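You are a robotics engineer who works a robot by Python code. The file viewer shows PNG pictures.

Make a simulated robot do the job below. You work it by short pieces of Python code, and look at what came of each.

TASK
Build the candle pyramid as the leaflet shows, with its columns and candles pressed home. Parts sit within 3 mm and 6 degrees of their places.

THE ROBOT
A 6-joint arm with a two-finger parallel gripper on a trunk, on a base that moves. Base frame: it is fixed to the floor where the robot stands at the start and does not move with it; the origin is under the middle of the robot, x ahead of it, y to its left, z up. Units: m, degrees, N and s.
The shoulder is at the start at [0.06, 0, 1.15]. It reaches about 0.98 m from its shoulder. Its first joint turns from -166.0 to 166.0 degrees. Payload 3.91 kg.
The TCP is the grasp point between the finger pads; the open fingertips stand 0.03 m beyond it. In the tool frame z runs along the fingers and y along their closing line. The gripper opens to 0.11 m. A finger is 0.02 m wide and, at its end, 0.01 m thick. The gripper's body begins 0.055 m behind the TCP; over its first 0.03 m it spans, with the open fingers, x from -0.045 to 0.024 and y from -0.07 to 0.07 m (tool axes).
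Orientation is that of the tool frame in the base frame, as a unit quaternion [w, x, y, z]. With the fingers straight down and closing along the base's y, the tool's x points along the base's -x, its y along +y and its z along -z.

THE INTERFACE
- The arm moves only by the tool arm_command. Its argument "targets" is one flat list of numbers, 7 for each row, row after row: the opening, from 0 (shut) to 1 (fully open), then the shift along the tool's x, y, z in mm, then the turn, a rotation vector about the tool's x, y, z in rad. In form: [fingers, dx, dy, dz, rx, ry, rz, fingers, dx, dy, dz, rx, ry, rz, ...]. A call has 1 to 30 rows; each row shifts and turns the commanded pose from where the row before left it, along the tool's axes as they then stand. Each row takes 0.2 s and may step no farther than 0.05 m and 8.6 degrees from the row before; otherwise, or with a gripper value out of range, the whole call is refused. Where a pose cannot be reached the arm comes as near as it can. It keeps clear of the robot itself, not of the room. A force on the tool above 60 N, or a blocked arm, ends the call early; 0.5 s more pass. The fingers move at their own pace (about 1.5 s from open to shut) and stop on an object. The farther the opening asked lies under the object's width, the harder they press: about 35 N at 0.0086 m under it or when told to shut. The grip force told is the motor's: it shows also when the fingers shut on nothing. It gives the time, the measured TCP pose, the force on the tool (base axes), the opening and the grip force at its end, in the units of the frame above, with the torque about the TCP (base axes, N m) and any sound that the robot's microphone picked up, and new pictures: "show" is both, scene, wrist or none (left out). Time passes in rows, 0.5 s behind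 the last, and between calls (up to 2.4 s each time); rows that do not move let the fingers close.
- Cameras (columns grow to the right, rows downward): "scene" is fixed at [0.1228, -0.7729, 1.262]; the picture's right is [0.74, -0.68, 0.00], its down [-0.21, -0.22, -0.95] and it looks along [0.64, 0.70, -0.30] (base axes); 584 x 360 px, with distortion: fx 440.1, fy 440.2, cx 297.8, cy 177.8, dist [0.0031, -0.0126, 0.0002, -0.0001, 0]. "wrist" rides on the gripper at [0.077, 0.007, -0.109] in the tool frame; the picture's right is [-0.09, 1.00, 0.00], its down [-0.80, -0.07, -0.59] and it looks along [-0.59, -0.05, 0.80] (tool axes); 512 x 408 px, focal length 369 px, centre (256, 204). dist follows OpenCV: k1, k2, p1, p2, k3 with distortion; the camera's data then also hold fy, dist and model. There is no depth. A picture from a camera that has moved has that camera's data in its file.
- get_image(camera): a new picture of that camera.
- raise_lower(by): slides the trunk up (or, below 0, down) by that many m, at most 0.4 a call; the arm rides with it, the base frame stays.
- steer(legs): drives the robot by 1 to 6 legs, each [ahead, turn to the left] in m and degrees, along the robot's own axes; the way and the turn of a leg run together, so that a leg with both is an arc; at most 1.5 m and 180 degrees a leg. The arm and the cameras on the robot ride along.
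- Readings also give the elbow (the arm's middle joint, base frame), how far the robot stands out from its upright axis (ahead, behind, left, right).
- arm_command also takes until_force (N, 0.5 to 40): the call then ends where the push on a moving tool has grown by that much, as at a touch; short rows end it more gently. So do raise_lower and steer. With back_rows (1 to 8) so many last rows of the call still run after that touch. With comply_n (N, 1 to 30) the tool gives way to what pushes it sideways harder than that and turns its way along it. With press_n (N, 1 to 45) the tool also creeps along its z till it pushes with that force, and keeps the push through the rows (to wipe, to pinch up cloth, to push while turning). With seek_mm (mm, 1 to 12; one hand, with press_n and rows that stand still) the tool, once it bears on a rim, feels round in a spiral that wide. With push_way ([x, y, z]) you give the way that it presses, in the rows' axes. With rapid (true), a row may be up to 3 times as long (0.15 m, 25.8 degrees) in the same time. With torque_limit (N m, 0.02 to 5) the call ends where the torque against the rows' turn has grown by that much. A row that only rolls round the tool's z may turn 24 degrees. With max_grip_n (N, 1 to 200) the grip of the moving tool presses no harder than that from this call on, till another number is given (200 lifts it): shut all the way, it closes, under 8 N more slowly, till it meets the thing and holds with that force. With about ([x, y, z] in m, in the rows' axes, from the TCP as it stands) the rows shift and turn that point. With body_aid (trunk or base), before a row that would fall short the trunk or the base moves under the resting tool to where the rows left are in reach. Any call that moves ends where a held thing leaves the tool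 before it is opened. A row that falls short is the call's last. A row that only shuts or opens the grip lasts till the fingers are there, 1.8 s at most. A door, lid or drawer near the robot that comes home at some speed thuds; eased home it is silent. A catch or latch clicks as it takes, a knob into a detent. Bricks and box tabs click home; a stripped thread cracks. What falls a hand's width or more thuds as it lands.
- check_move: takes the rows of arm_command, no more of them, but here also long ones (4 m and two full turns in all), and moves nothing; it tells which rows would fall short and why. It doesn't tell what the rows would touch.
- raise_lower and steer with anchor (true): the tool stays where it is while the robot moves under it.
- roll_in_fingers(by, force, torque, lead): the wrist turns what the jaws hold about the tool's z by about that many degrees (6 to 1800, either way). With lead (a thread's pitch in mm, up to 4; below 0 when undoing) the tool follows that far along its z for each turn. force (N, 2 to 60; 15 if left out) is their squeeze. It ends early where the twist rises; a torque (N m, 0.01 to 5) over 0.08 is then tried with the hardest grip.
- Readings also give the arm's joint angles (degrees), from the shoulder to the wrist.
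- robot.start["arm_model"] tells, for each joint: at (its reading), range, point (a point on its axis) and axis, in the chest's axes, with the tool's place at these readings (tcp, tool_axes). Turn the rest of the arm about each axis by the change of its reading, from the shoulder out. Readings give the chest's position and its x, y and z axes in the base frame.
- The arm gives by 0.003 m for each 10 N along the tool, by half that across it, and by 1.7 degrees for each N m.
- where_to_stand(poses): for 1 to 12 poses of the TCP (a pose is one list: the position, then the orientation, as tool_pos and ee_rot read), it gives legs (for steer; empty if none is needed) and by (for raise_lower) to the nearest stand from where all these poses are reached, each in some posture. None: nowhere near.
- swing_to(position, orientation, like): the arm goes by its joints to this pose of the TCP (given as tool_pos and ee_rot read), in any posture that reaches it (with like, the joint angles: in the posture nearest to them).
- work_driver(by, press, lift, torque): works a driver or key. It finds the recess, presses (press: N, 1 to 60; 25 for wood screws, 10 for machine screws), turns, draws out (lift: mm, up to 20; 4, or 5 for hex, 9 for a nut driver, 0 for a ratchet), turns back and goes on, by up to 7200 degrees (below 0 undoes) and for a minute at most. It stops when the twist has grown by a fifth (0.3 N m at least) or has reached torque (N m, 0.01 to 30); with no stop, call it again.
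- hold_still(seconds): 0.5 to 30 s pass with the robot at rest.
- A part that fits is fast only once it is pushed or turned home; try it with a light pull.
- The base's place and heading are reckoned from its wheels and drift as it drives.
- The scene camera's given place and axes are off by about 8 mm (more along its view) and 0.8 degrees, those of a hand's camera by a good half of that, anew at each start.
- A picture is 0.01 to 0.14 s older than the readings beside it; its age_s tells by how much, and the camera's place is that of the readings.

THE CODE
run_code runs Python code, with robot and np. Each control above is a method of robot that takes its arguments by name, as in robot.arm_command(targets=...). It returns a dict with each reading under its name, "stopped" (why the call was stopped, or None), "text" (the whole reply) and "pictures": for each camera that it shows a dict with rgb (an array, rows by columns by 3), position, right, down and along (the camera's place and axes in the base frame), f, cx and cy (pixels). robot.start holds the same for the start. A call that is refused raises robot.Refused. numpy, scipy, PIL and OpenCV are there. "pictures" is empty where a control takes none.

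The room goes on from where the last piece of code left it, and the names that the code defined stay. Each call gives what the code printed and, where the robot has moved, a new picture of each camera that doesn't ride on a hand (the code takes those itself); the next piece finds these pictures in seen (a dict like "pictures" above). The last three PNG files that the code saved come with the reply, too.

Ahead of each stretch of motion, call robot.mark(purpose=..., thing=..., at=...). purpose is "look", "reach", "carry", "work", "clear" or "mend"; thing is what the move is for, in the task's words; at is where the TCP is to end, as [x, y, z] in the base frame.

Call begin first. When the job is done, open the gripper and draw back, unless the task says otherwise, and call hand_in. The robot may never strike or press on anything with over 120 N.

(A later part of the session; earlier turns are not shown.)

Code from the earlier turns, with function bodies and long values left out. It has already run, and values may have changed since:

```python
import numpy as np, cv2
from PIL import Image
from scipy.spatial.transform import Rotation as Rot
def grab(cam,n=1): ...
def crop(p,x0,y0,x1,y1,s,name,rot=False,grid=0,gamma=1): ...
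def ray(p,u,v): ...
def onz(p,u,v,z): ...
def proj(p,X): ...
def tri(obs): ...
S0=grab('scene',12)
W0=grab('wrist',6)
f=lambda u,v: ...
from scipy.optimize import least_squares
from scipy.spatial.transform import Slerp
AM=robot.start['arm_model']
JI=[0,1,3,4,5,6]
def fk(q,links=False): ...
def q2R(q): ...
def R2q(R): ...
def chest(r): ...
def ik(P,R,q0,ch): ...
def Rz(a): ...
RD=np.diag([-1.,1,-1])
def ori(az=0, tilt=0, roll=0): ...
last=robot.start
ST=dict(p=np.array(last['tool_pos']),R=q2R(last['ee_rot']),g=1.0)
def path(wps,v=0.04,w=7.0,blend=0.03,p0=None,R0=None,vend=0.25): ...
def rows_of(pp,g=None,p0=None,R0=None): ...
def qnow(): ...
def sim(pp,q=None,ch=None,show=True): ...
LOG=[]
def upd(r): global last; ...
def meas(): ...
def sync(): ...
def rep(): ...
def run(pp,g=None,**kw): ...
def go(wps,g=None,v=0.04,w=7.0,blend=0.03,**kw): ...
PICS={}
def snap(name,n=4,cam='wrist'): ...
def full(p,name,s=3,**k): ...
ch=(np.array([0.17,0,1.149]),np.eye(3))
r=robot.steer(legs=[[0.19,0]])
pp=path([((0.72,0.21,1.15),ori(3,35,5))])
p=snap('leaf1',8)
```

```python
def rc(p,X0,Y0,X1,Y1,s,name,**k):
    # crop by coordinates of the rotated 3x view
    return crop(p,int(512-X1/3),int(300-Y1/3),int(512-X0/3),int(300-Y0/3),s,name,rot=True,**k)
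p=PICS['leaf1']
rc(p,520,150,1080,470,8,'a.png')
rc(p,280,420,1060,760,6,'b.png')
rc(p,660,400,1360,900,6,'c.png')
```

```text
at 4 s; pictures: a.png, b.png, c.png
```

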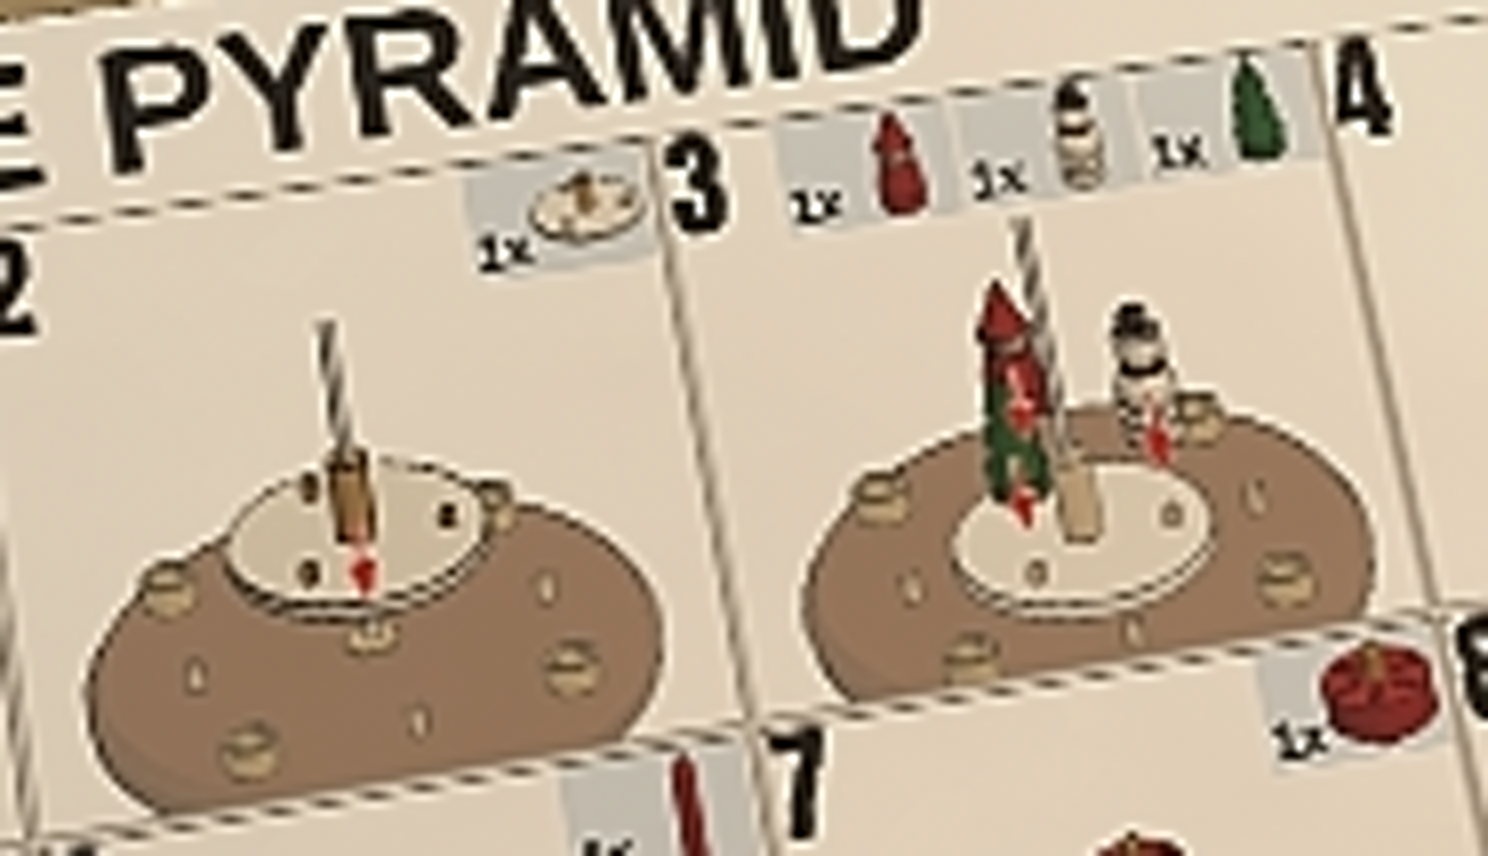

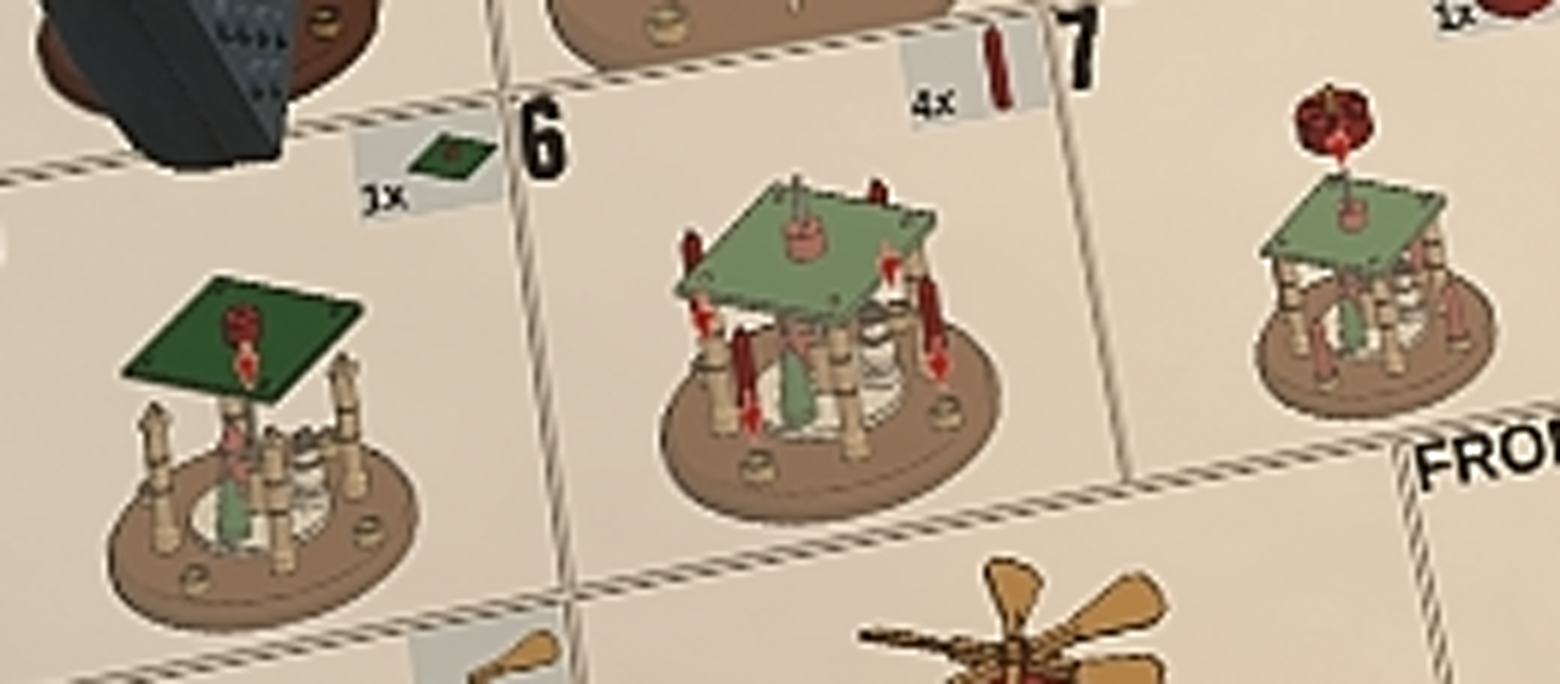

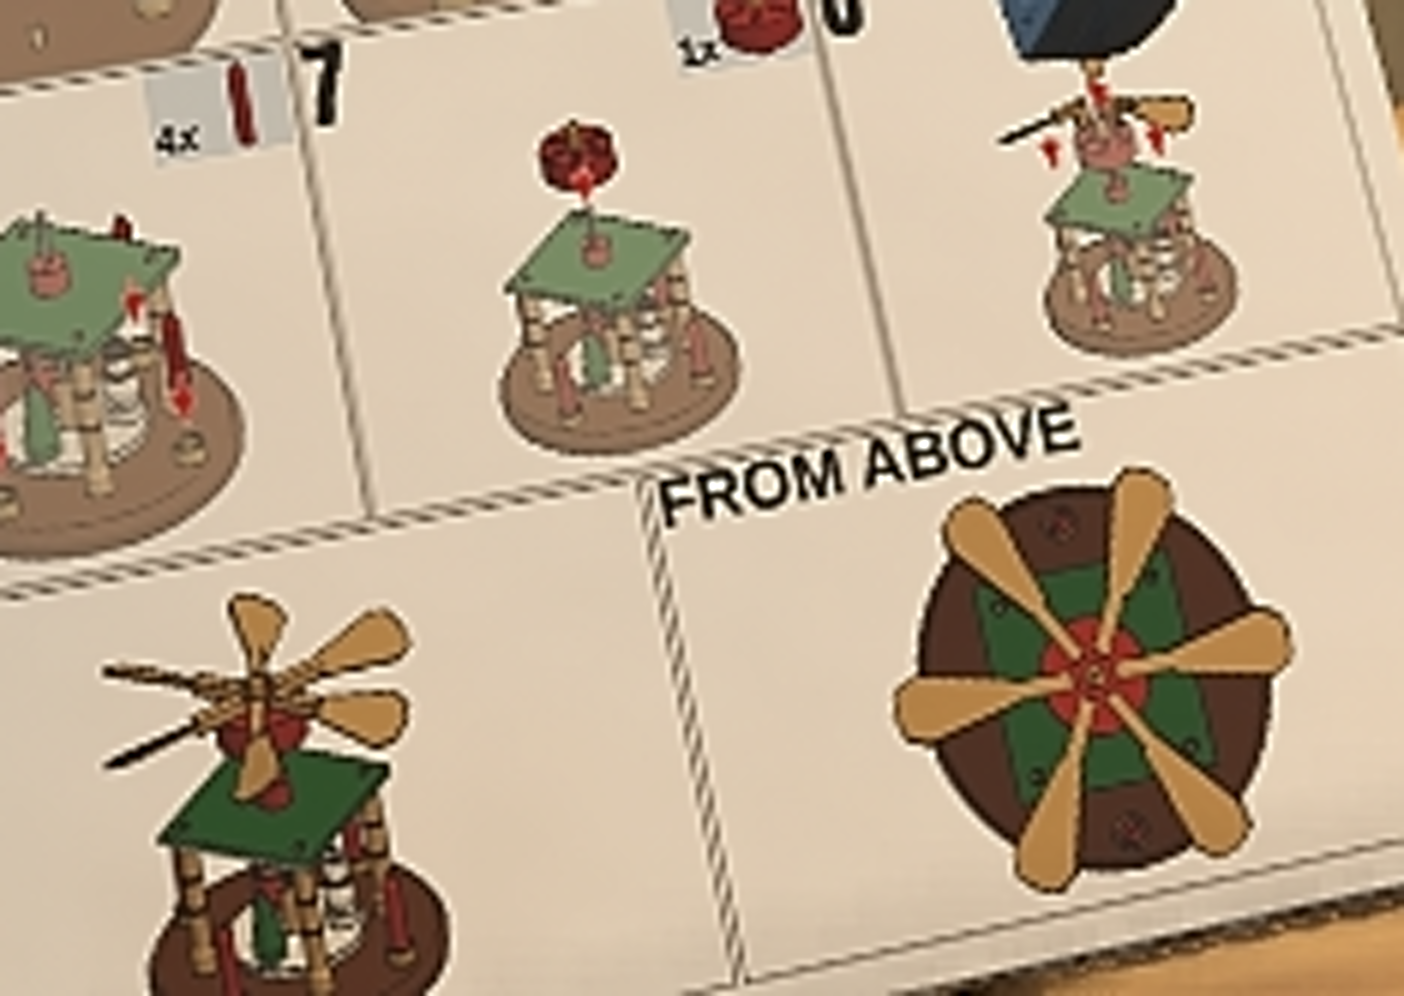

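```python
for n in ['w0','w1','leaf1']:
    p=PICS[n]; Rc=np.array([p['right'],p['down'],p['along']]).T
    print(n,p['R'].T@(p['position']-p['tcp']),(p['R'].T@Rc).T.round(4).tolist())
p=PICS['leaf1']
HE0=(p['R'].T@(p['position']-p['tcp']),p['R'].T@np.array([p['right'],p['down'],p['along']]).T)
camT=dict(position=HE0[0],right=HE0[1][:,0],down=HE0[1][:,1],along=HE0[1][:,2],f=p['f'],cx=256,cy=204)
for x in (.01,-.01):
    for y in (-.055,.055): print(x,y,proj(camT,[x,y,.03]))
a=crop(PICS['leaf1'],60,140,150,280,8,'a.png',grid=10,gamma=.7);b=crop(PICS['leaf1'],355,120,445,260,8,'b.png',grid=10,gamma=.7)
Image.fromarray(np.hstack([a,b])).save('c.png')
print('roof boss top',onz(p,512-55/3,300-788/3,0.865+0.025),'hole',onz(p,512-22/3,300-742/3,0.87),'leaf BR',onz(p,512-1450/3,300-828/3,0.865))
p=PICS['w1']
print('leaf',onz(p,512-965/3,300-184/3,0.865),onz(p,512-82/3,300-286/3,0.865))
```

```text
w0 [ 0.0777  0.0052 -0.1066] [[-0.0862, 0.9963, 0.0003], [-0.8014, -0.0691, -0.5943], [-0.592, -0.0515, 0.8043]]
w1 [ 0.0765  0.0057 -0.106 ] [[-0.0866, 0.9962, -0.0004], [-0.7999, -0.0697, -0.596], [-0.5938, -0.0514, 0.8029]]
leaf1 [ 0.0772  0.0051 -0.1074] [[-0.0894, 0.996, 0.0007], [-0.8011, -0.0714, -0.5943], [-0.5919, -0.0537, 0.8043]]
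0.01 -0.055 [126.9669 147.3878]
0.01 0.055 [395.4726 125.4936]
-0.01 -0.055 [140.1928 187.1675]
-0.01 0.055 [389.2533 168.3729]
roof boss top [0.9746 0.4985 0.89  ] hole [1.034  0.5492 0.87  ] leaf BR [ 0.88  -0.02   0.865]
leaf [ 0.87   -0.0194  0.865 ] [0.8448 0.375  0.865 ]
at 4 s; pictures: a.png, b.png, c.png
```

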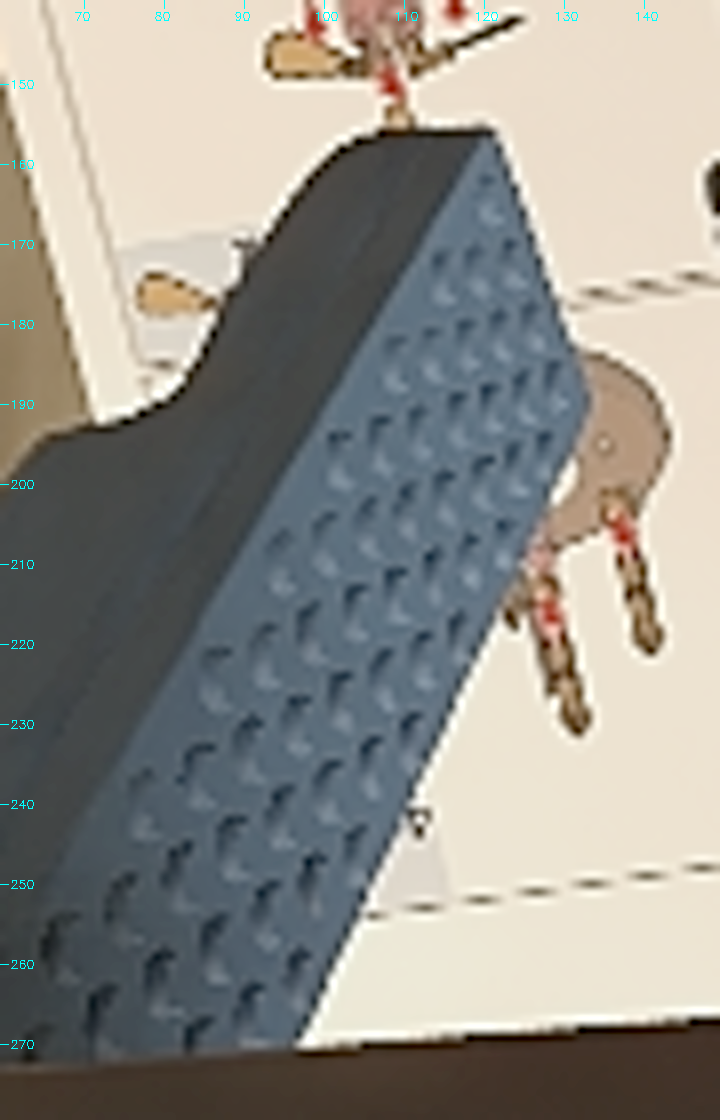

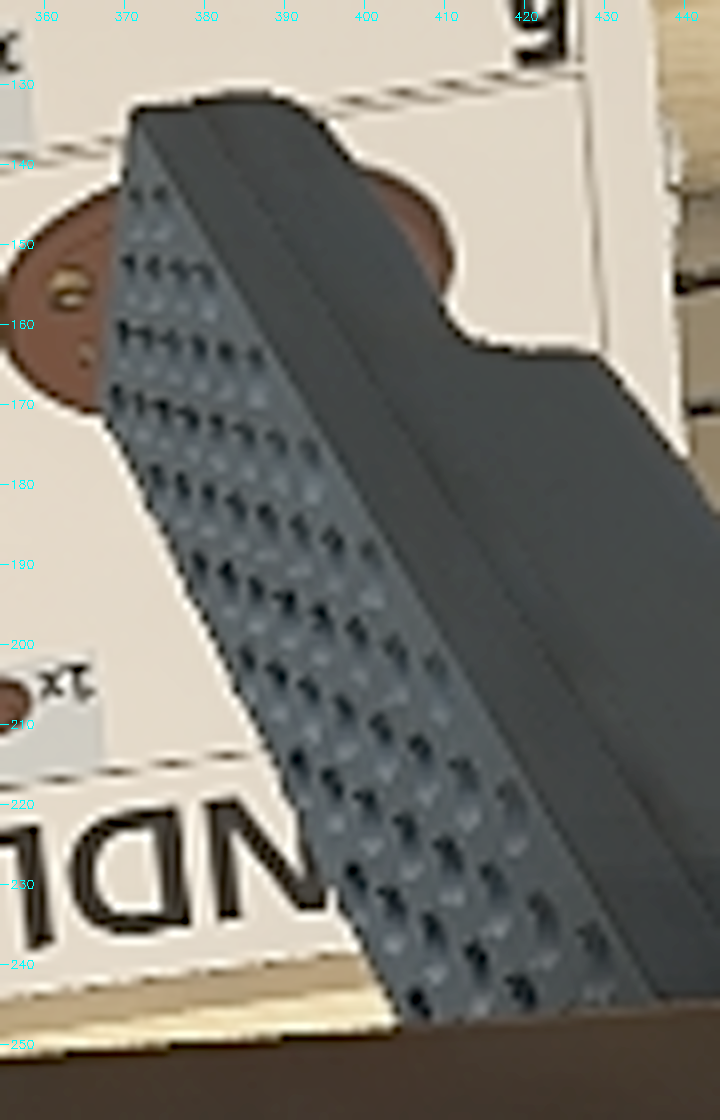

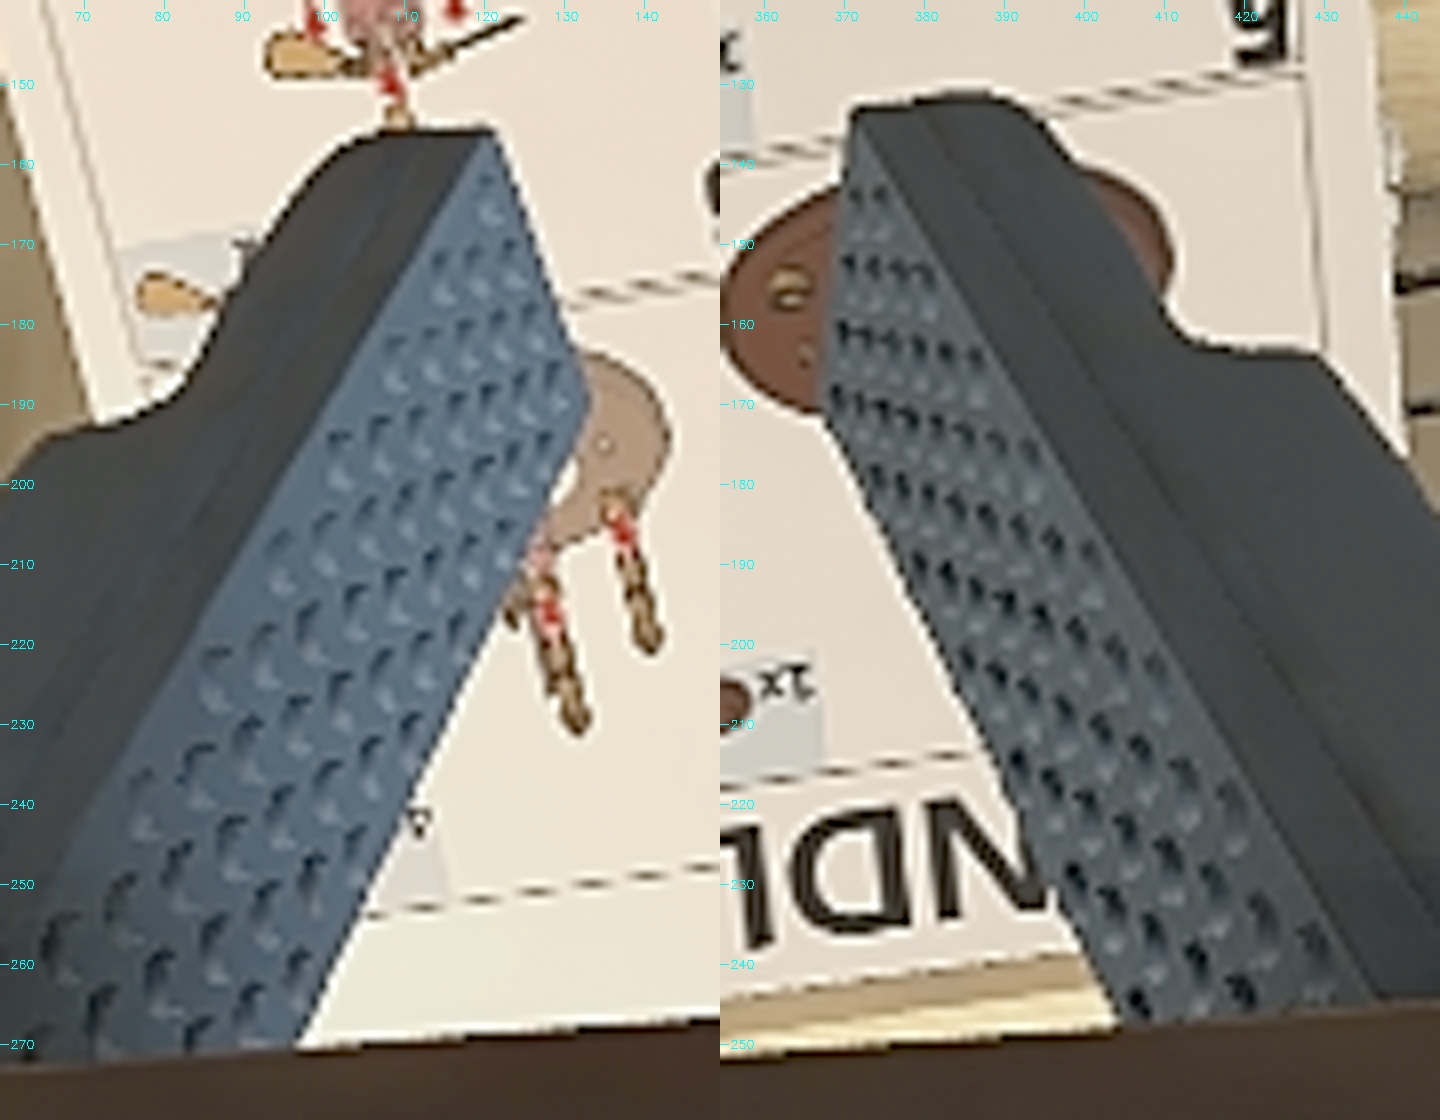

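```python
pp=path([((0.76,0.0,1.17),ori(-12,26,0)),((0.80,-0.20,1.10),ori(-28,25,0))]); Q=sim(pp)
for az in (-25,-35,-45,-55):
    R=ori(az,42); P=np.array([1.035,-0.37,0.897])-0.018*R[:,2]
    print(az,ik(P,R,Q[-1],chest(last)), P+R@HE0[0])
robot.mark(purpose='reach',thing='turntable',at=[1.02,-0.36,0.91])
run(pp)
p=snap('pl1',6); full(p,'a.png',rot=True)
```

```text
n 13 maxerr 0.0000 max step [5. 3. 2. 7. 2. 9.] 
 min [-30.   8. 107. -44.  22.  17.] max [ 19.  24. 122.  -9.  29.  70.] end [ 19.  24. 107.  -9.  24.  17.] min|q5| 22
-25 (array([25.4563, 71.6029, 52.6697,  1.033 , 13.7278, -1.299 ]), np.float64(1.0876836347726888e-06)) [ 0.9091 -0.3057  0.9386]
-35 (array([ 23.3952,  72.0946,  51.5909, -28.0256,  16.7783,  35.7259]), np.float64(9.519907650393862e-07)) [ 0.9222 -0.2848  0.9386]
-45 (array([ 21.4363,  73.7034,  48.0742, -41.0048,  24.1531,  56.4312]), np.float64(1.2221690964441172e-06)) [ 0.9387 -0.2665  0.9386]
-55 (array([ 19.6727,  76.7195,  41.5343, -44.3825,  33.6727,  66.9906]), np.float64(1.1660502128068562e-06)) [ 0.9581 -0.2514  0.9386]
t 7.2 pos [ 0.7998 -0.2012  1.0987] err mm [-0.2 -1.2 -1.3] rot [ 0.03 -0.13 -0.08] F [-0.1, 0.8, 0.0] T [0.0, 0.01, 0.03] w 0.1098 0.1 q [ 18.9  23.8 107.5  -9.2  24.   16.8] stop None
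   joints allow a turn about the tool's z of: [150.0, -190.0]
at 7 s; pictures: scene, a.png
```

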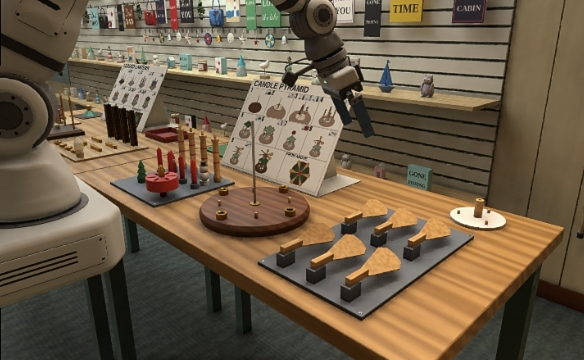

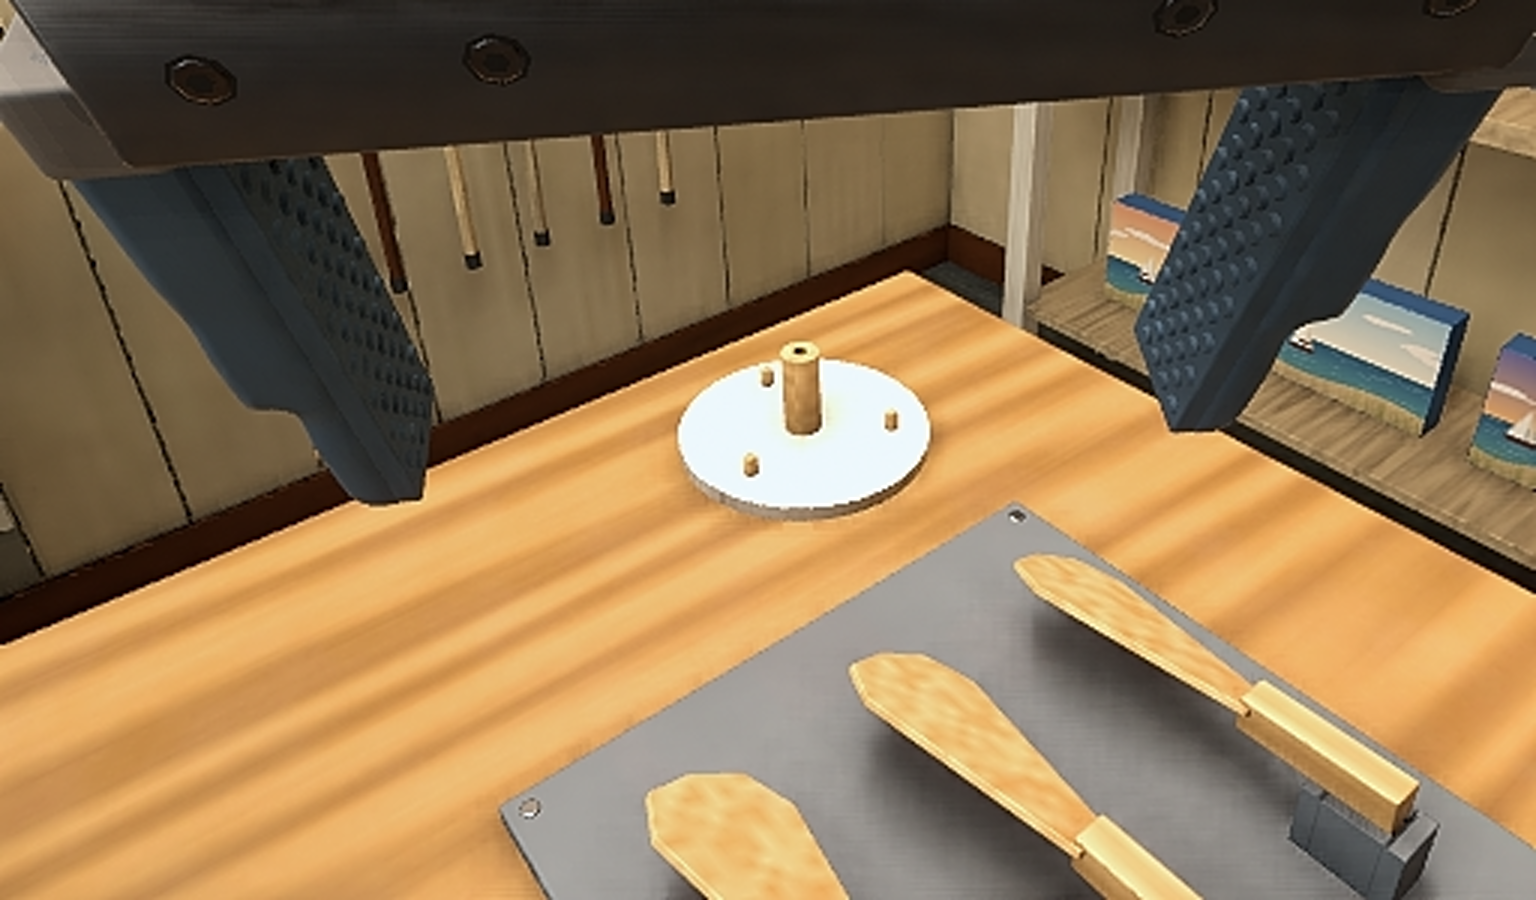

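```python
PICS['s0']=S0
r3=lambda X,Y:(511.5-X/3,299.5-Y/3)
n3=lambda X,Y:(X/3-.5,Y/3-.5)
OBS={}
def ob(im,name,uv): OBS[(im,name)]=np.array(uv,float)
for n,a in dict(flange=(613,765),cupA=(523,607),cupB=(828,733),pAB=(690,661),pDA=(447,715),sL1=(1051,415),sR1=(108,547)).items(): ob('w0',n,n3(*a))
for n,a in dict(flange=(1012,505),cupA=(1149,786),cupB=(740,566),cupC=(918,272),cupD=(1272,424),pAB=(923,689),pBC=(819,398),pDA=(1237,597),sL2=(457,402),shaft=(1153,143),leafBR=(965,184),leafBL=(82,286),col1=(63,288),cand1=(299,555),cand2=(94,585),snow=(312,483)).items(): ob('w1',n,r3(*a))
for n,a in dict(sR4=(529,808),sR3=(1017,516),hole=(799,351),t1=(767,369),t2=(891,412),t3=(751,458),tcorner=(908,271)).items(): ob('pl1',n,r3(*a))
for n,a in dict(leafBR=(1450,828)).items(): ob('leaf1',n,r3(*a))
for n,a in dict(flange=(254.3,202.9),cupA=(220.9,212.1),cupB=(223,188.6),cupC=(283,186.3),cupD=(289.7,209),pAB=(219,199.8),pDA=(255.7,211.8),sL1=(154.4,203.2),sL2=(230.7,180.7),shaft=(252,120.6),leafBR=(317,195.8),col1=(214.3,134.5),snow=(202.5,161.8),sR1=(262.3,260.2),sR2=(360.3,312.2),sR3=(468.6,234.8),hole=(479.3,199),t1=(488,209),t2=(485.9,220.3),t3=(458,209.7),tcorner=(564,227.5)).items(): ob('s0',n,a)
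def montage(keys,name,h=7,s=12,cols=8,pred=None,gamma=0.85):
    tiles=[]
    for k in keys:
        u,v=OBS[k]; im=PICS[k[0]]['rgb']; N=2*h*s
        M=np.array([[1/s,0,u-h+.5/s],[0,1/s,v-h+.5/s]])
        t=cv2.warpAffine(im,M,(N,N),flags=cv2.INTER_CUBIC|cv2.WARP_INVERSE_MAP)
        t=np.ascontiguousarray((255*(t/255.)**gamma).astype(np.uint8))
        c=N//2
        for d in range(-h,h+1):
            cv2.circle(t,(c+d*s,c),1,(0,255,255),-1);cv2.circle(t,(c,c+d*s),1,(0,255,255),-1)
        cv2.circle(t,(c,c),2,(0,0,255),-1)
        cv2.putText(t,k[0]+' '+k[1],(2,12),0,0.45,(255,0,255),1); t[-2:]=0;t[:,-2:]=0; tiles.append(t)
    while len(tiles)%cols: tiles.append(tiles[0]*0)
    Image.fromarray(np.vstack([np.hstack(tiles[i:i+cols]) for i in range(0,len(tiles),cols)])).save(name)
montage([k for k in OBS if k[0]!='s0'],'a.png',h=12,s=9,cols=7)
montage([k for k in OBS if k[0]=='s0'],'b.png',h=7,s=15,cols=7)
```

```text
at 7 s; pictures: a.png, b.png
```

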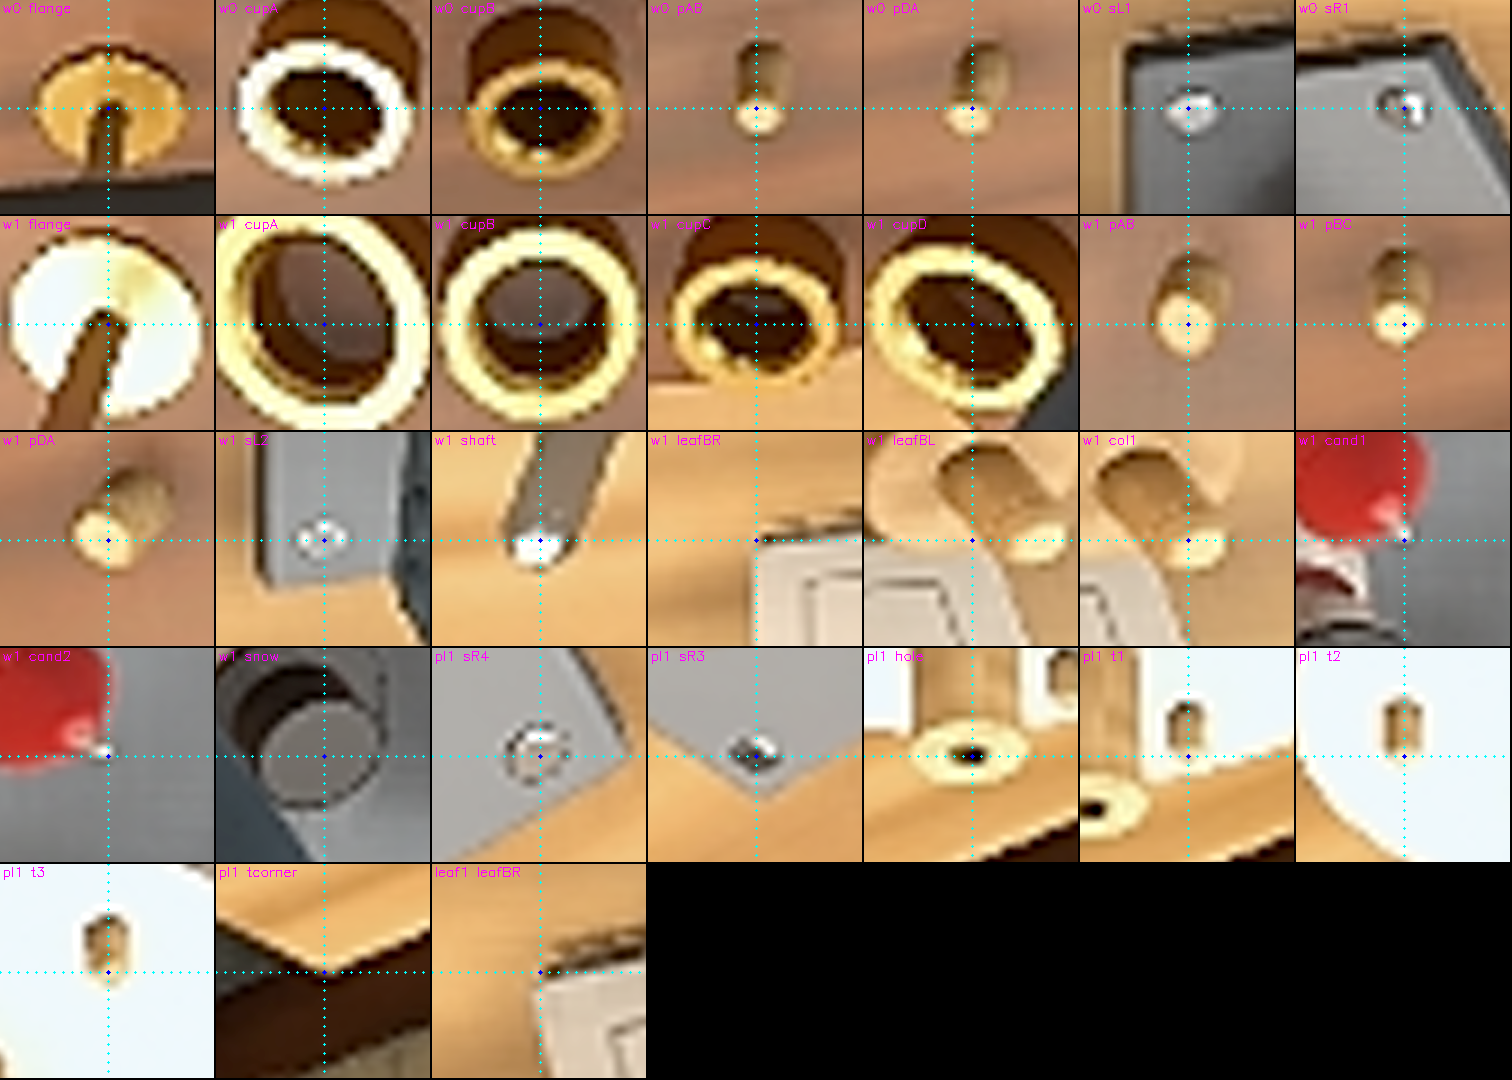

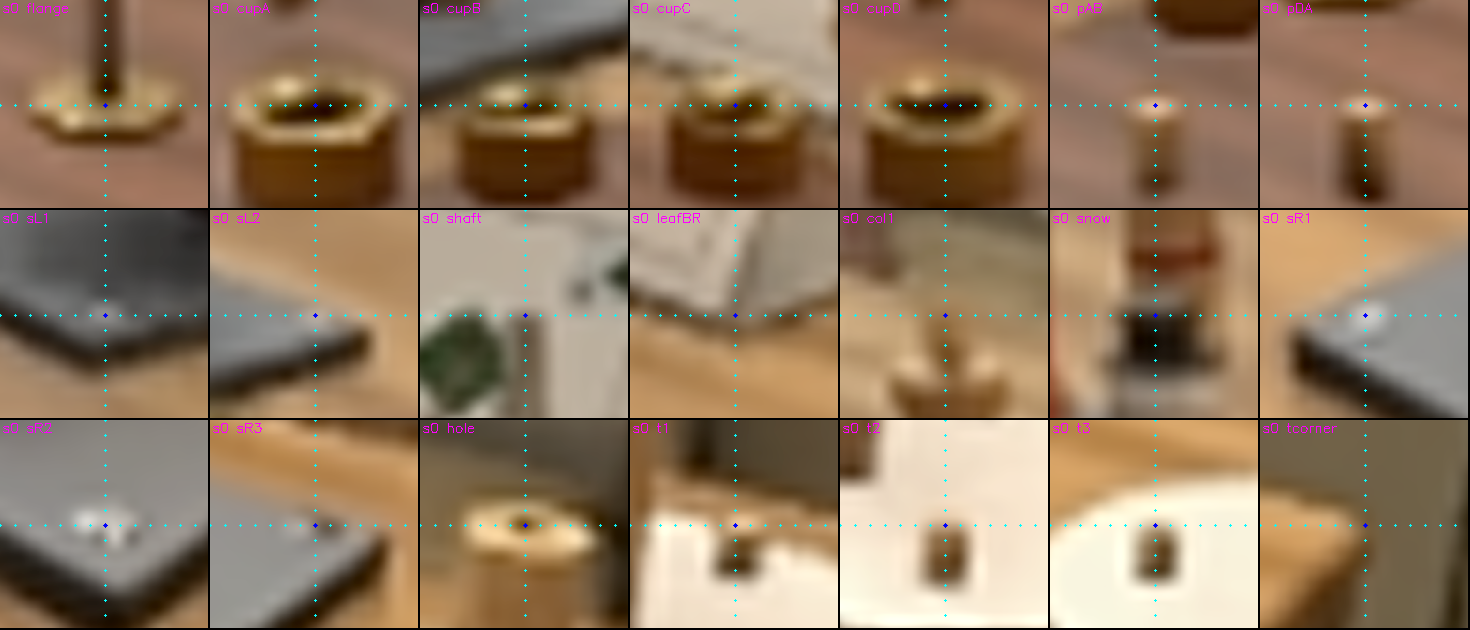

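```python
def adj(im,**k):
    for n,d in k.items(): OBS[(im,n)]=OBS[(im,n)]+d
adj('w0',flange=(.3,.1),cupA=(.1,.4),cupB=(.5,1.2),pAB=(.2,.8),pDA=(-.3,.8),sL1=(.3,.3),sR1=(-.3,0))
adj('w1',flange=(-.3,.4),cupA=(0,-.3),cupB=(0,0),cupC=(0,.1),cupD=(-1,.2),pAB=(.2,0),pBC=(-.6,0),pDA=(-.4,0),sL2=(-.2,-.1),shaft=(-.2,.7),col1=(.8,1),cand1=(0,-.3),cand2=(0,0),snow=(-.5,0))
del OBS[('w1','leafBL')]
adj('pl1',sR4=(-.3,-.2),sR3=(-.2,-.3),hole=(0,-.2),t1=(0,.6),t2=(0,0),t3=(-.2,.4),tcorner=(.2,.2))
adj('leaf1',leafBR=(-.5,.8))
adj('s0',flange=(0,-.2),cupA=(0,0),cupB=(0,0),cupD=(-.1,0),hole=(.1,0),tcorner=(.4,.4),snow=(0,-.7),t1=(.2,0),leafBR=(-.3,.4))
def T_of(p): 
    T=np.eye(4);T[:3,:3]=Rot.from_matrix(np.array([p['right'],p['down'],p['along']]).T).as_matrix();T[:3,3]=p['position'];return T
def TT(P,R):
    T=np.eye(4);T[:3,:3]=R;T[:3,3]=P;return T
def d6(T): return np.r_[T[:3,3]*1000,np.degrees(Rot.from_matrix(T[:3,:3]).as_rotvec())]
def e6(x): return TT(np.array(x[:3])/1000,Rot.from_rotvec(np.radians(x[3:6])).as_matrix())
inv=np.linalg.inv
PICS['w1']['cmd']=TT(PICS['w1']['tcp'],PICS['w1']['R']);PICS['leaf1']['cmd']=TT((0.72,0.21,1.15),ori(3,35,5));PICS['pl1']['cmd']=TT(ST['p'],ST['R'])
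H0=TT(*HE0)
for n in ['w0','w1','leaf1','pl1']:
    p=PICS[n]; print(n,'cam vs reading',d6(inv(H0)@inv(TT(p['tcp'],p['R']))@T_of(p)).round(2), 'cam vs cmd' ,d6(inv(H0)@inv(p['cmd'])@T_of(p)).round(2) if 'cmd' in p else '')
for i in range(3): print(robot.get_image(camera='wrist')['pictures']['wrist']['position'])
print(robot.get_image(camera='wrist')['text'])
```

```text
w0 cam vs reading [ 0.13 -0.91  0.29  0.    0.13 -0.14] cam vs cmd 
w1 cam vs reading [ 0.69 -0.33  1.46 -0.12  0.14 -0.09] cam vs cmd [ 0.69 -0.33  1.46 -0.12  0.14 -0.09]
leaf1 cam vs reading [ 0.  0. -0.  0. -0.  0.] cam vs cmd [-0.57 -0.66 -0.39  0.13  0.14 -0.12]
pl1 cam vs reading [ 1.64  0.44  0.62 -0.18  0.23 -0.09] cam vs cmd [ 0.52 -0.65  1.64 -0.27  0.21  0.03]
[ 0.7018 -0.1415  1.1634]
[ 0.7018 -0.1415  1.1634]
[ 0.7018 -0.1415  1.1634]
taken
at 7 s; pictures: none, as the robot has not moved
```

```python
for n in PICS: PICS[n].setdefault('stand',0 if n=='w0' else 1)
def meanT(Ts,w=None):
    return TT(np.average([T[:3,3] for T in Ts],0,w),Rot.from_matrix([T[:3,:3] for T in Ts]).mean(w).as_matrix())
def wr(): return [n for n in PICS if 'dist' not in PICS[n]]
def Hnom(): return meanT([inv(TT(PICS[n]['tcp'],PICS[n]['R']))@T_of(PICS[n]) for n in wr()])
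def tool_est(p,Hn=None):
    Hn=Hnom() if Hn is None else Hn
    return meanT([TT(p['tcp'],p['R']),T_of(p)@inv(Hn)])
def camd(T,like): 
    c=dict(position=T[:3,3],right=T[:3,0],down=T[:3,1],along=T[:3,2],f=like['f'],cx=like['cx'],cy=like['cy'])
    if 'dist' in like: c['dist']=like['dist'];c['fy']=like['fy']
    if 'rgb' in like: c['rgb']=like['rgb']
    return c
FING=[(.1098,+1,-1,(121,155.5)),(.1098,-1,-1,(133.2,190.3)),(.1098,+1,+1,(371,132.7)),(.1098,-1,+1,(367.3,171.5))]
CAL={}
def BA(extra=None,verbose=True,usef=True):
    Hn=Hnom(); names=sorted({k[1] for k in OBS if sum(1 for j in OBS if j[1]==k[1])>=2})
    ims=[n for n in wr() if any(k[0]==n and k[1] in names for k in OBS)]
    T0={n:tool_est(PICS[n],Hn) for n in ims}; Ts=T_of(S0)
    X0=[tri([(PICS[k[0]],*OBS[k]) for k in OBS if k[1]==n])[0] for n in names]
    stands=sorted({PICS[n]['stand'] for n in ims}-{1})
    keys=[k for k in OBS if k[1] in names]
    def unpack(x):
        H=Hn@e6(x[:6]); C={'s0':camd(Ts@e6(x[6:12]),S0)}; i=15; D={1:np.eye(4)}
        for s in stands: D[s]=e6([x[i],x[i+1],0,0,0,x[i+2]]); i+=3
        for n in ims: C[n]=camd(D[PICS[n]['stand']]@T0[n]@e6(x[i:i+6])@H,PICS[n]); i+=6
        X={n:x[i+3*j:i+3*j+3]/1000 for j,n in enumerate(names)}
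        return H,C,X,D
    sig=np.r_[[4,4,6,.45,.45,.45],[8,8,12,.8,.8,.8],[.7,.7,1.5],[3,3,.3]*len(stands),[.45,.45,.45,.08,.08,.08]*len(ims)]
    def res(x):
        H,C,X,D=unpack(x); r=[x[:len(sig)]/sig]
        for k in keys: r.append((proj(C[k[0]],X[k[1]])-OBS[k])/0.35)
        c=camd(H,W0)
        if usef:
            for w,sx,sy,uv in FING: r.append((proj(c,[sx*(.01+x[12]/1000),sy*(w/2+x[13]/1000),.03+x[14]/1000])-uv)/0.5)
        if extra: r.append(np.array(extra(X),float))
        return np.concatenate(r)
    x0=np.r_[np.zeros(len(sig)),np.ravel(X0)*1000]
    s=least_squares(res,x0,loss='soft_l1',f_scale=2); H,C,X,D=unpack(s.x)
    sd=np.sqrt(np.diag(np.linalg.pinv(s.jac.T@s.jac)))
    CAL.update(H=H,C=C,X=X,D=D,Hn=Hn,S=C['s0'],fing=s.x[12:15])
    if verbose:
        print('cost',s.cost,'he',s.x[:6].round(2),'sd',sd[:6].round(2),'\nH pos',H[:3,3],'\nscene',s.x[6:12].round(2),sd[6:12].round(2),'fing',s.x[12:15].round(2),'stand',s.x[15:15+3*len(stands)].round(2))
        for j,n in enumerate(names): print(n,X[n],sd[len(sig)+3*j:len(sig)+3*j+3].round(1),{k[0]:(proj(C[k[0]],X[n])-OBS[k]).round(1).tolist() for k in keys if k[1]==n} if verbose>1 else max(np.abs(proj(C[k[0]],X[n])-OBS[k]).max() for k in keys if k[1]==n).round(1))
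        c=camd(H,W0); print([(proj(c,[sx*(.01+s.x[12]/1000),sy*(w/2+s.x[13]/1000),.03+s.x[14]/1000])-uv).round(1) for w,sx,sy,uv in FING])
def extra(X):
    r=[]
    for grp in (['cupA','cupB','cupC','cupD'],['pAB','pDA'],['sL1','sL2','sR1','sR3'],['t1','t2','t3'],['leafBR','tcorner']):
        z=np.array([X[n][2] for n in grp if n in X]); r+=list((z-z.mean())/0.0003)
    c=X['flange'][:2]; r+=list((X['shaft'][:2]-c)/0.0004)
    v=[X[n][:2]-c for n in ['cupA','cupB','cupC','cupD']]
    for i in range(3): r+=list((np.array([v[i][1],-v[i][0]])-v[i+1])/0.0002)
    r+=list((sum(X[n][:2] for n in ['t1','t2','t3'])/3-X['hole'][:2])/0.0003)
    return r
BA(extra,2); BA(extra,1,usef=False)
```

```text
cost 73.31593822112043 he [  5.04  -0.57 -13.71  -0.06   0.09   0.63] sd [0.56 0.91 1.58 0.15 0.17 0.1 ] 
H pos [ 0.0851  0.0114 -0.1175] 
scene [ 4.81 -5.18  0.76 -0.98 -0.21 -0.32] [3.47 3.75 4.71 0.16 0.18 0.08] fing [-0.27  0.8  -0.66] stand [-0.51  0.13  0.14]
col1 [0.7593 0.3173 0.9775] [2.9 2.3 3.3] {'w1': [-0.1, 0.3], 's0': [-9.3, 0.5]}
cupA [ 0.5931 -0.0159  0.8918] [1.3 1.1 2.9] {'w0': [0.1, -0.1], 'w1': [-0.5, -0.1], 's0': [-0.0, 0.0]}
cupB [0.6781 0.1057 0.8917] [1.7 0.8 2.9] {'w0': [-0.1, 0.0], 'w1': [0.0, 0.3], 's0': [0.2, 0.0]}
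cupC [0.7998 0.0205 0.8918] [2.2 1.2 2.9] {'w1': [-0.1, -0.0], 's0': [0.1, -0.0]}
cupD [ 0.7146 -0.1013  0.8919] [1.7 1.7 2.9] {'w1': [0.3, 0.1], 's0': [-0.2, 0.1]}
flange [0.6964 0.0023 0.881 ] [1.7 1.1 3. ] {'w0': [-0.0, 0.1], 'w1': [0.2, -0.2], 's0': [0.2, -0.2]}
hole [ 1.0525 -0.3648  0.9044] [3.9 2.9 2.9] {'pl1': [-0.3, 0.2], 's0': [-0.1, 0.3]}
leafBR [ 0.8791 -0.0207  0.8543] [2.6 1.6 3. ] {'w1': [0.1, 0.1], 'leaf1': [0.0, -0.1], 's0': [0.2, 0.8]}
pAB [0.6298 0.0492 0.8914] [1.5 0.9 3. ] {'w0': [0.3, 0.0], 'w1': [-0.2, 0.0], 's0': [-0.0, 0.0]}
pDA [ 0.6499 -0.0643  0.8914] [1.5 1.4 3. ] {'w0': [-0.1, 0.2], 'w1': [0.1, -0.0], 's0': [-0.1, 0.2]}
sL1 [0.542  0.2045 0.8615] [1.5 1.1 3.2] {'w0': [-0.1, -0.1], 's0': [0.0, -0.7]}
sL2 [0.7738 0.2178 0.8616] [2.4 1.2 3.1] {'w1': [-0.0, 0.0], 's0': [-0.1, -0.0]}
sR1 [ 0.5649 -0.1963  0.8615] [1.4 2.1 3.1] {'w0': [-0.1, 0.0], 's0': [-0.0, -0.2]}
sR3 [ 0.9472 -0.4005  0.8618] [3.  3.1 3.2] {'pl1': [0.1, -0.1], 's0': [0.1, 0.7]}
shaft [0.6964 0.0023 1.075 ] [1.7 1.  2.1] {'w1': [-0.0, -0.0], 's0': [0.0, -0.0]}
snow [0.7067 0.2462 0.9261] [2.1 1.3 3.2] {'w1': [0.0, -0.1], 's0': [0.4, -0.2]}
t1 [ 1.0936 -0.3713  0.8716] [4.3 3.  3.2] {'pl1': [0.2, -0.3], 's0': [0.3, -0.2]}
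t2 [ 1.0271 -0.3972  0.8715] [3.7 3.1 3.1] {'pl1': [0.0, 0.0], 's0': [-0.1, -0.2]}
t3 [ 1.0365 -0.3265  0.8716] [3.9 2.6 3.2] {'pl1': [0.1, -0.1], 's0': [0.1, -0.1]}
tcorner [ 1.1585 -0.5148  0.854 ] [4.5 4.  3. ] {'pl1': [-0.2, 0.2], 's0': [-0.1, -0.4]}
[array([-0.1, -0.2]), array([0.3, 0.5]), array([0. , 0.2]), array([-0.1, -0.5])]
cost 69.83745913426318 he [ -0.18   0.01 -13.71  -0.05   0.07   0.71] sd [3.43 2.89 2.43 0.15 0.21 0.22] 
H pos [ 0.0851  0.0062 -0.1178] 
scene [ 6.15 -4.31 -0.26 -0.97 -0.15 -0.24] [4.2  4.35 5.76 0.16 0.29 0.1 ] fing [-0.  0. -0.] stand [-0.28  0.5   0.15]
col1 [0.7592 0.3118 0.9782] [5.1 4.6 4. ] 9.3
cupA [ 0.5926 -0.0205  0.8927] [2.8 3.6 3.8] 0.4
cupB [0.6776 0.1007 0.8927] [3.5 3.7 3.8] 0.3
cupC [0.7989 0.0156 0.8927] [3.8 3.9 3.8] 0.1
cupD [ 0.7137 -0.1058  0.8928] [3.  4.  3.8] 0.3
flange [ 0.6957 -0.0025  0.8819] [3.3 3.7 3.9] 0.2
hole [ 1.0494 -0.3692  0.9051] [5.5 5.6 3.8] 0.3
leafBR [ 0.878  -0.0254  0.8551] [4.1 4.2 4. ] 0.9
pAB [0.6293 0.0444 0.8923] [3.1 3.6 3.8] 0.3
pDA [ 0.6492 -0.0688  0.8923] [2.9 3.7 3.8] 0.2
sL1 [0.542  0.1996 0.8624] [3.4 3.8 4.1] 0.6
sL2 [0.7733 0.2125 0.8625] [4.4 4.  4.1] 0.0
sR1 [ 0.5642 -0.2004  0.8625] [2.4 3.9 4. ] 0.1
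sR3 [ 0.9441 -0.4046  0.8627] [4.3 5.5 4.1] 0.7
shaft [ 0.6957 -0.0026  1.0755] [3.2 3.7 2.8] 0.1
snow [0.7064 0.2409 0.927 ] [4.2 4.  4. ] 0.4
t1 [ 1.0905 -0.3757  0.8724] [6.  5.8 4.1] 0.3
t2 [ 1.0239 -0.4015  0.8723] [5.2 5.7 4.1] 0.1
t3 [ 1.0336 -0.331   0.8724] [5.6 5.3 4.1] 0.1
tcorner [ 1.1548 -0.5188  0.8548] [6.1 6.8 4. ] 0.4
[array([13.5, -2.7]), array([13.3, -1.1]), array([ 9.8, -2.4]), array([ 9. , -2.1])]
at 7 s; pictures: none, as the robot has not moved
```

```python
del OBS[('s0','col1')]; OBS[('w1','col2')]=OBS.pop(('w1','col1'))
BA(extra,0)
def cam(n):
    if n in CAL['C']: return CAL['C'][n]
    p=PICS[n]
    if 'dist' in p: c=dict(CAL['S']); c['rgb']=p['rgb']; return c
    return camd(CAL['D'].get(p['stand'],np.eye(4))@tool_est(p,CAL['Hn'])@CAL['H'],p)
def circ(c,r,n=60): 
    a=np.linspace(0,2*np.pi,n); return np.array(c)+r*np.c_[np.cos(a),np.sin(a),0*a]
def overlay(c,curves,name,box=None,s=8,rot=None,gamma=1,ret=False,pad=12):
    uv=[np.atleast_2d(proj(c,X)) for X in curves]; Hh,Ww=c['rgb'].shape[:2]
    if box is None:
        A=np.vstack(uv); box=[max(0,int(A[:,0].min()-pad)),max(0,int(A[:,1].min()-pad)),min(Ww,int(A[:,0].max()+pad)),min(Hh,int(A[:,1].max()+pad))]
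    x0,y0,x1,y1=box
    im=cv2.resize(c['rgb'][y0:y1,x0:x1],None,fx=s,fy=s,interpolation=cv2.INTER_CUBIC)
    im=np.ascontiguousarray((255*(im/255.)**gamma).astype(np.uint8))
    for U in uv:
        for u,v in U: 
            if abs(u)<3000 and abs(v)<3000: cv2.circle(im,(int((u-x0+.5)*s),int((v-y0+.5)*s)),1 if len(U)>1 else 3,(0,255,255) if len(U)>1 else (0,0,255),-1)
    if rot is None: rot='dist' not in c
    if rot: im=im[::-1,::-1]
    if name: Image.fromarray(im).save(name)
    if ret: return im
X=CAL['X'];h=X['hole'];print(h,[X[t]-h for t in ('t1','t2','t3')],[np.degrees(np.arctan2(*(X[t]-h)[1::-1])) for t in ('t1','t2','t3')], X['flange'])
cur=[circ(h,.009,30),circ([h[0],h[1],.863],.009,30),circ([h[0],h[1],.863],.06),circ([h[0],h[1],.855],.06)]
overlay(cam('pl1'),cur,'a.png',s=12); overlay(cam('s0'),cur,'b.png',s=14)
for a,b in [((1015,568),(430.5,216.3)),((850,670),(399,207.3))]: print('blade top corner',tri([(cam('pl1'),*r3(*a)),(cam('s0'),*b)]))
```

```text
[ 1.0527 -0.3652  0.9045] [array([ 0.0412, -0.0065, -0.0327]), array([-0.0255, -0.0323, -0.0328]), array([-0.016 ,  0.0384, -0.0328])] [np.float64(-8.97901018782818), np.float64(-128.22755676424634), np.float64(112.63239772960094)] [0.6967 0.0021 0.8814]
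blade top corner (array([ 0.8914, -0.3426,  0.9041]), [array([-0.2, -2.3]), array([ 0.8, -0.8])])
blade top corner (array([ 0.8864, -0.2701,  0.904 ]), [array([-0.1, -4.6]), array([ 1.4, -1.2])])
at 7 s; pictures: a.png, b.png
```

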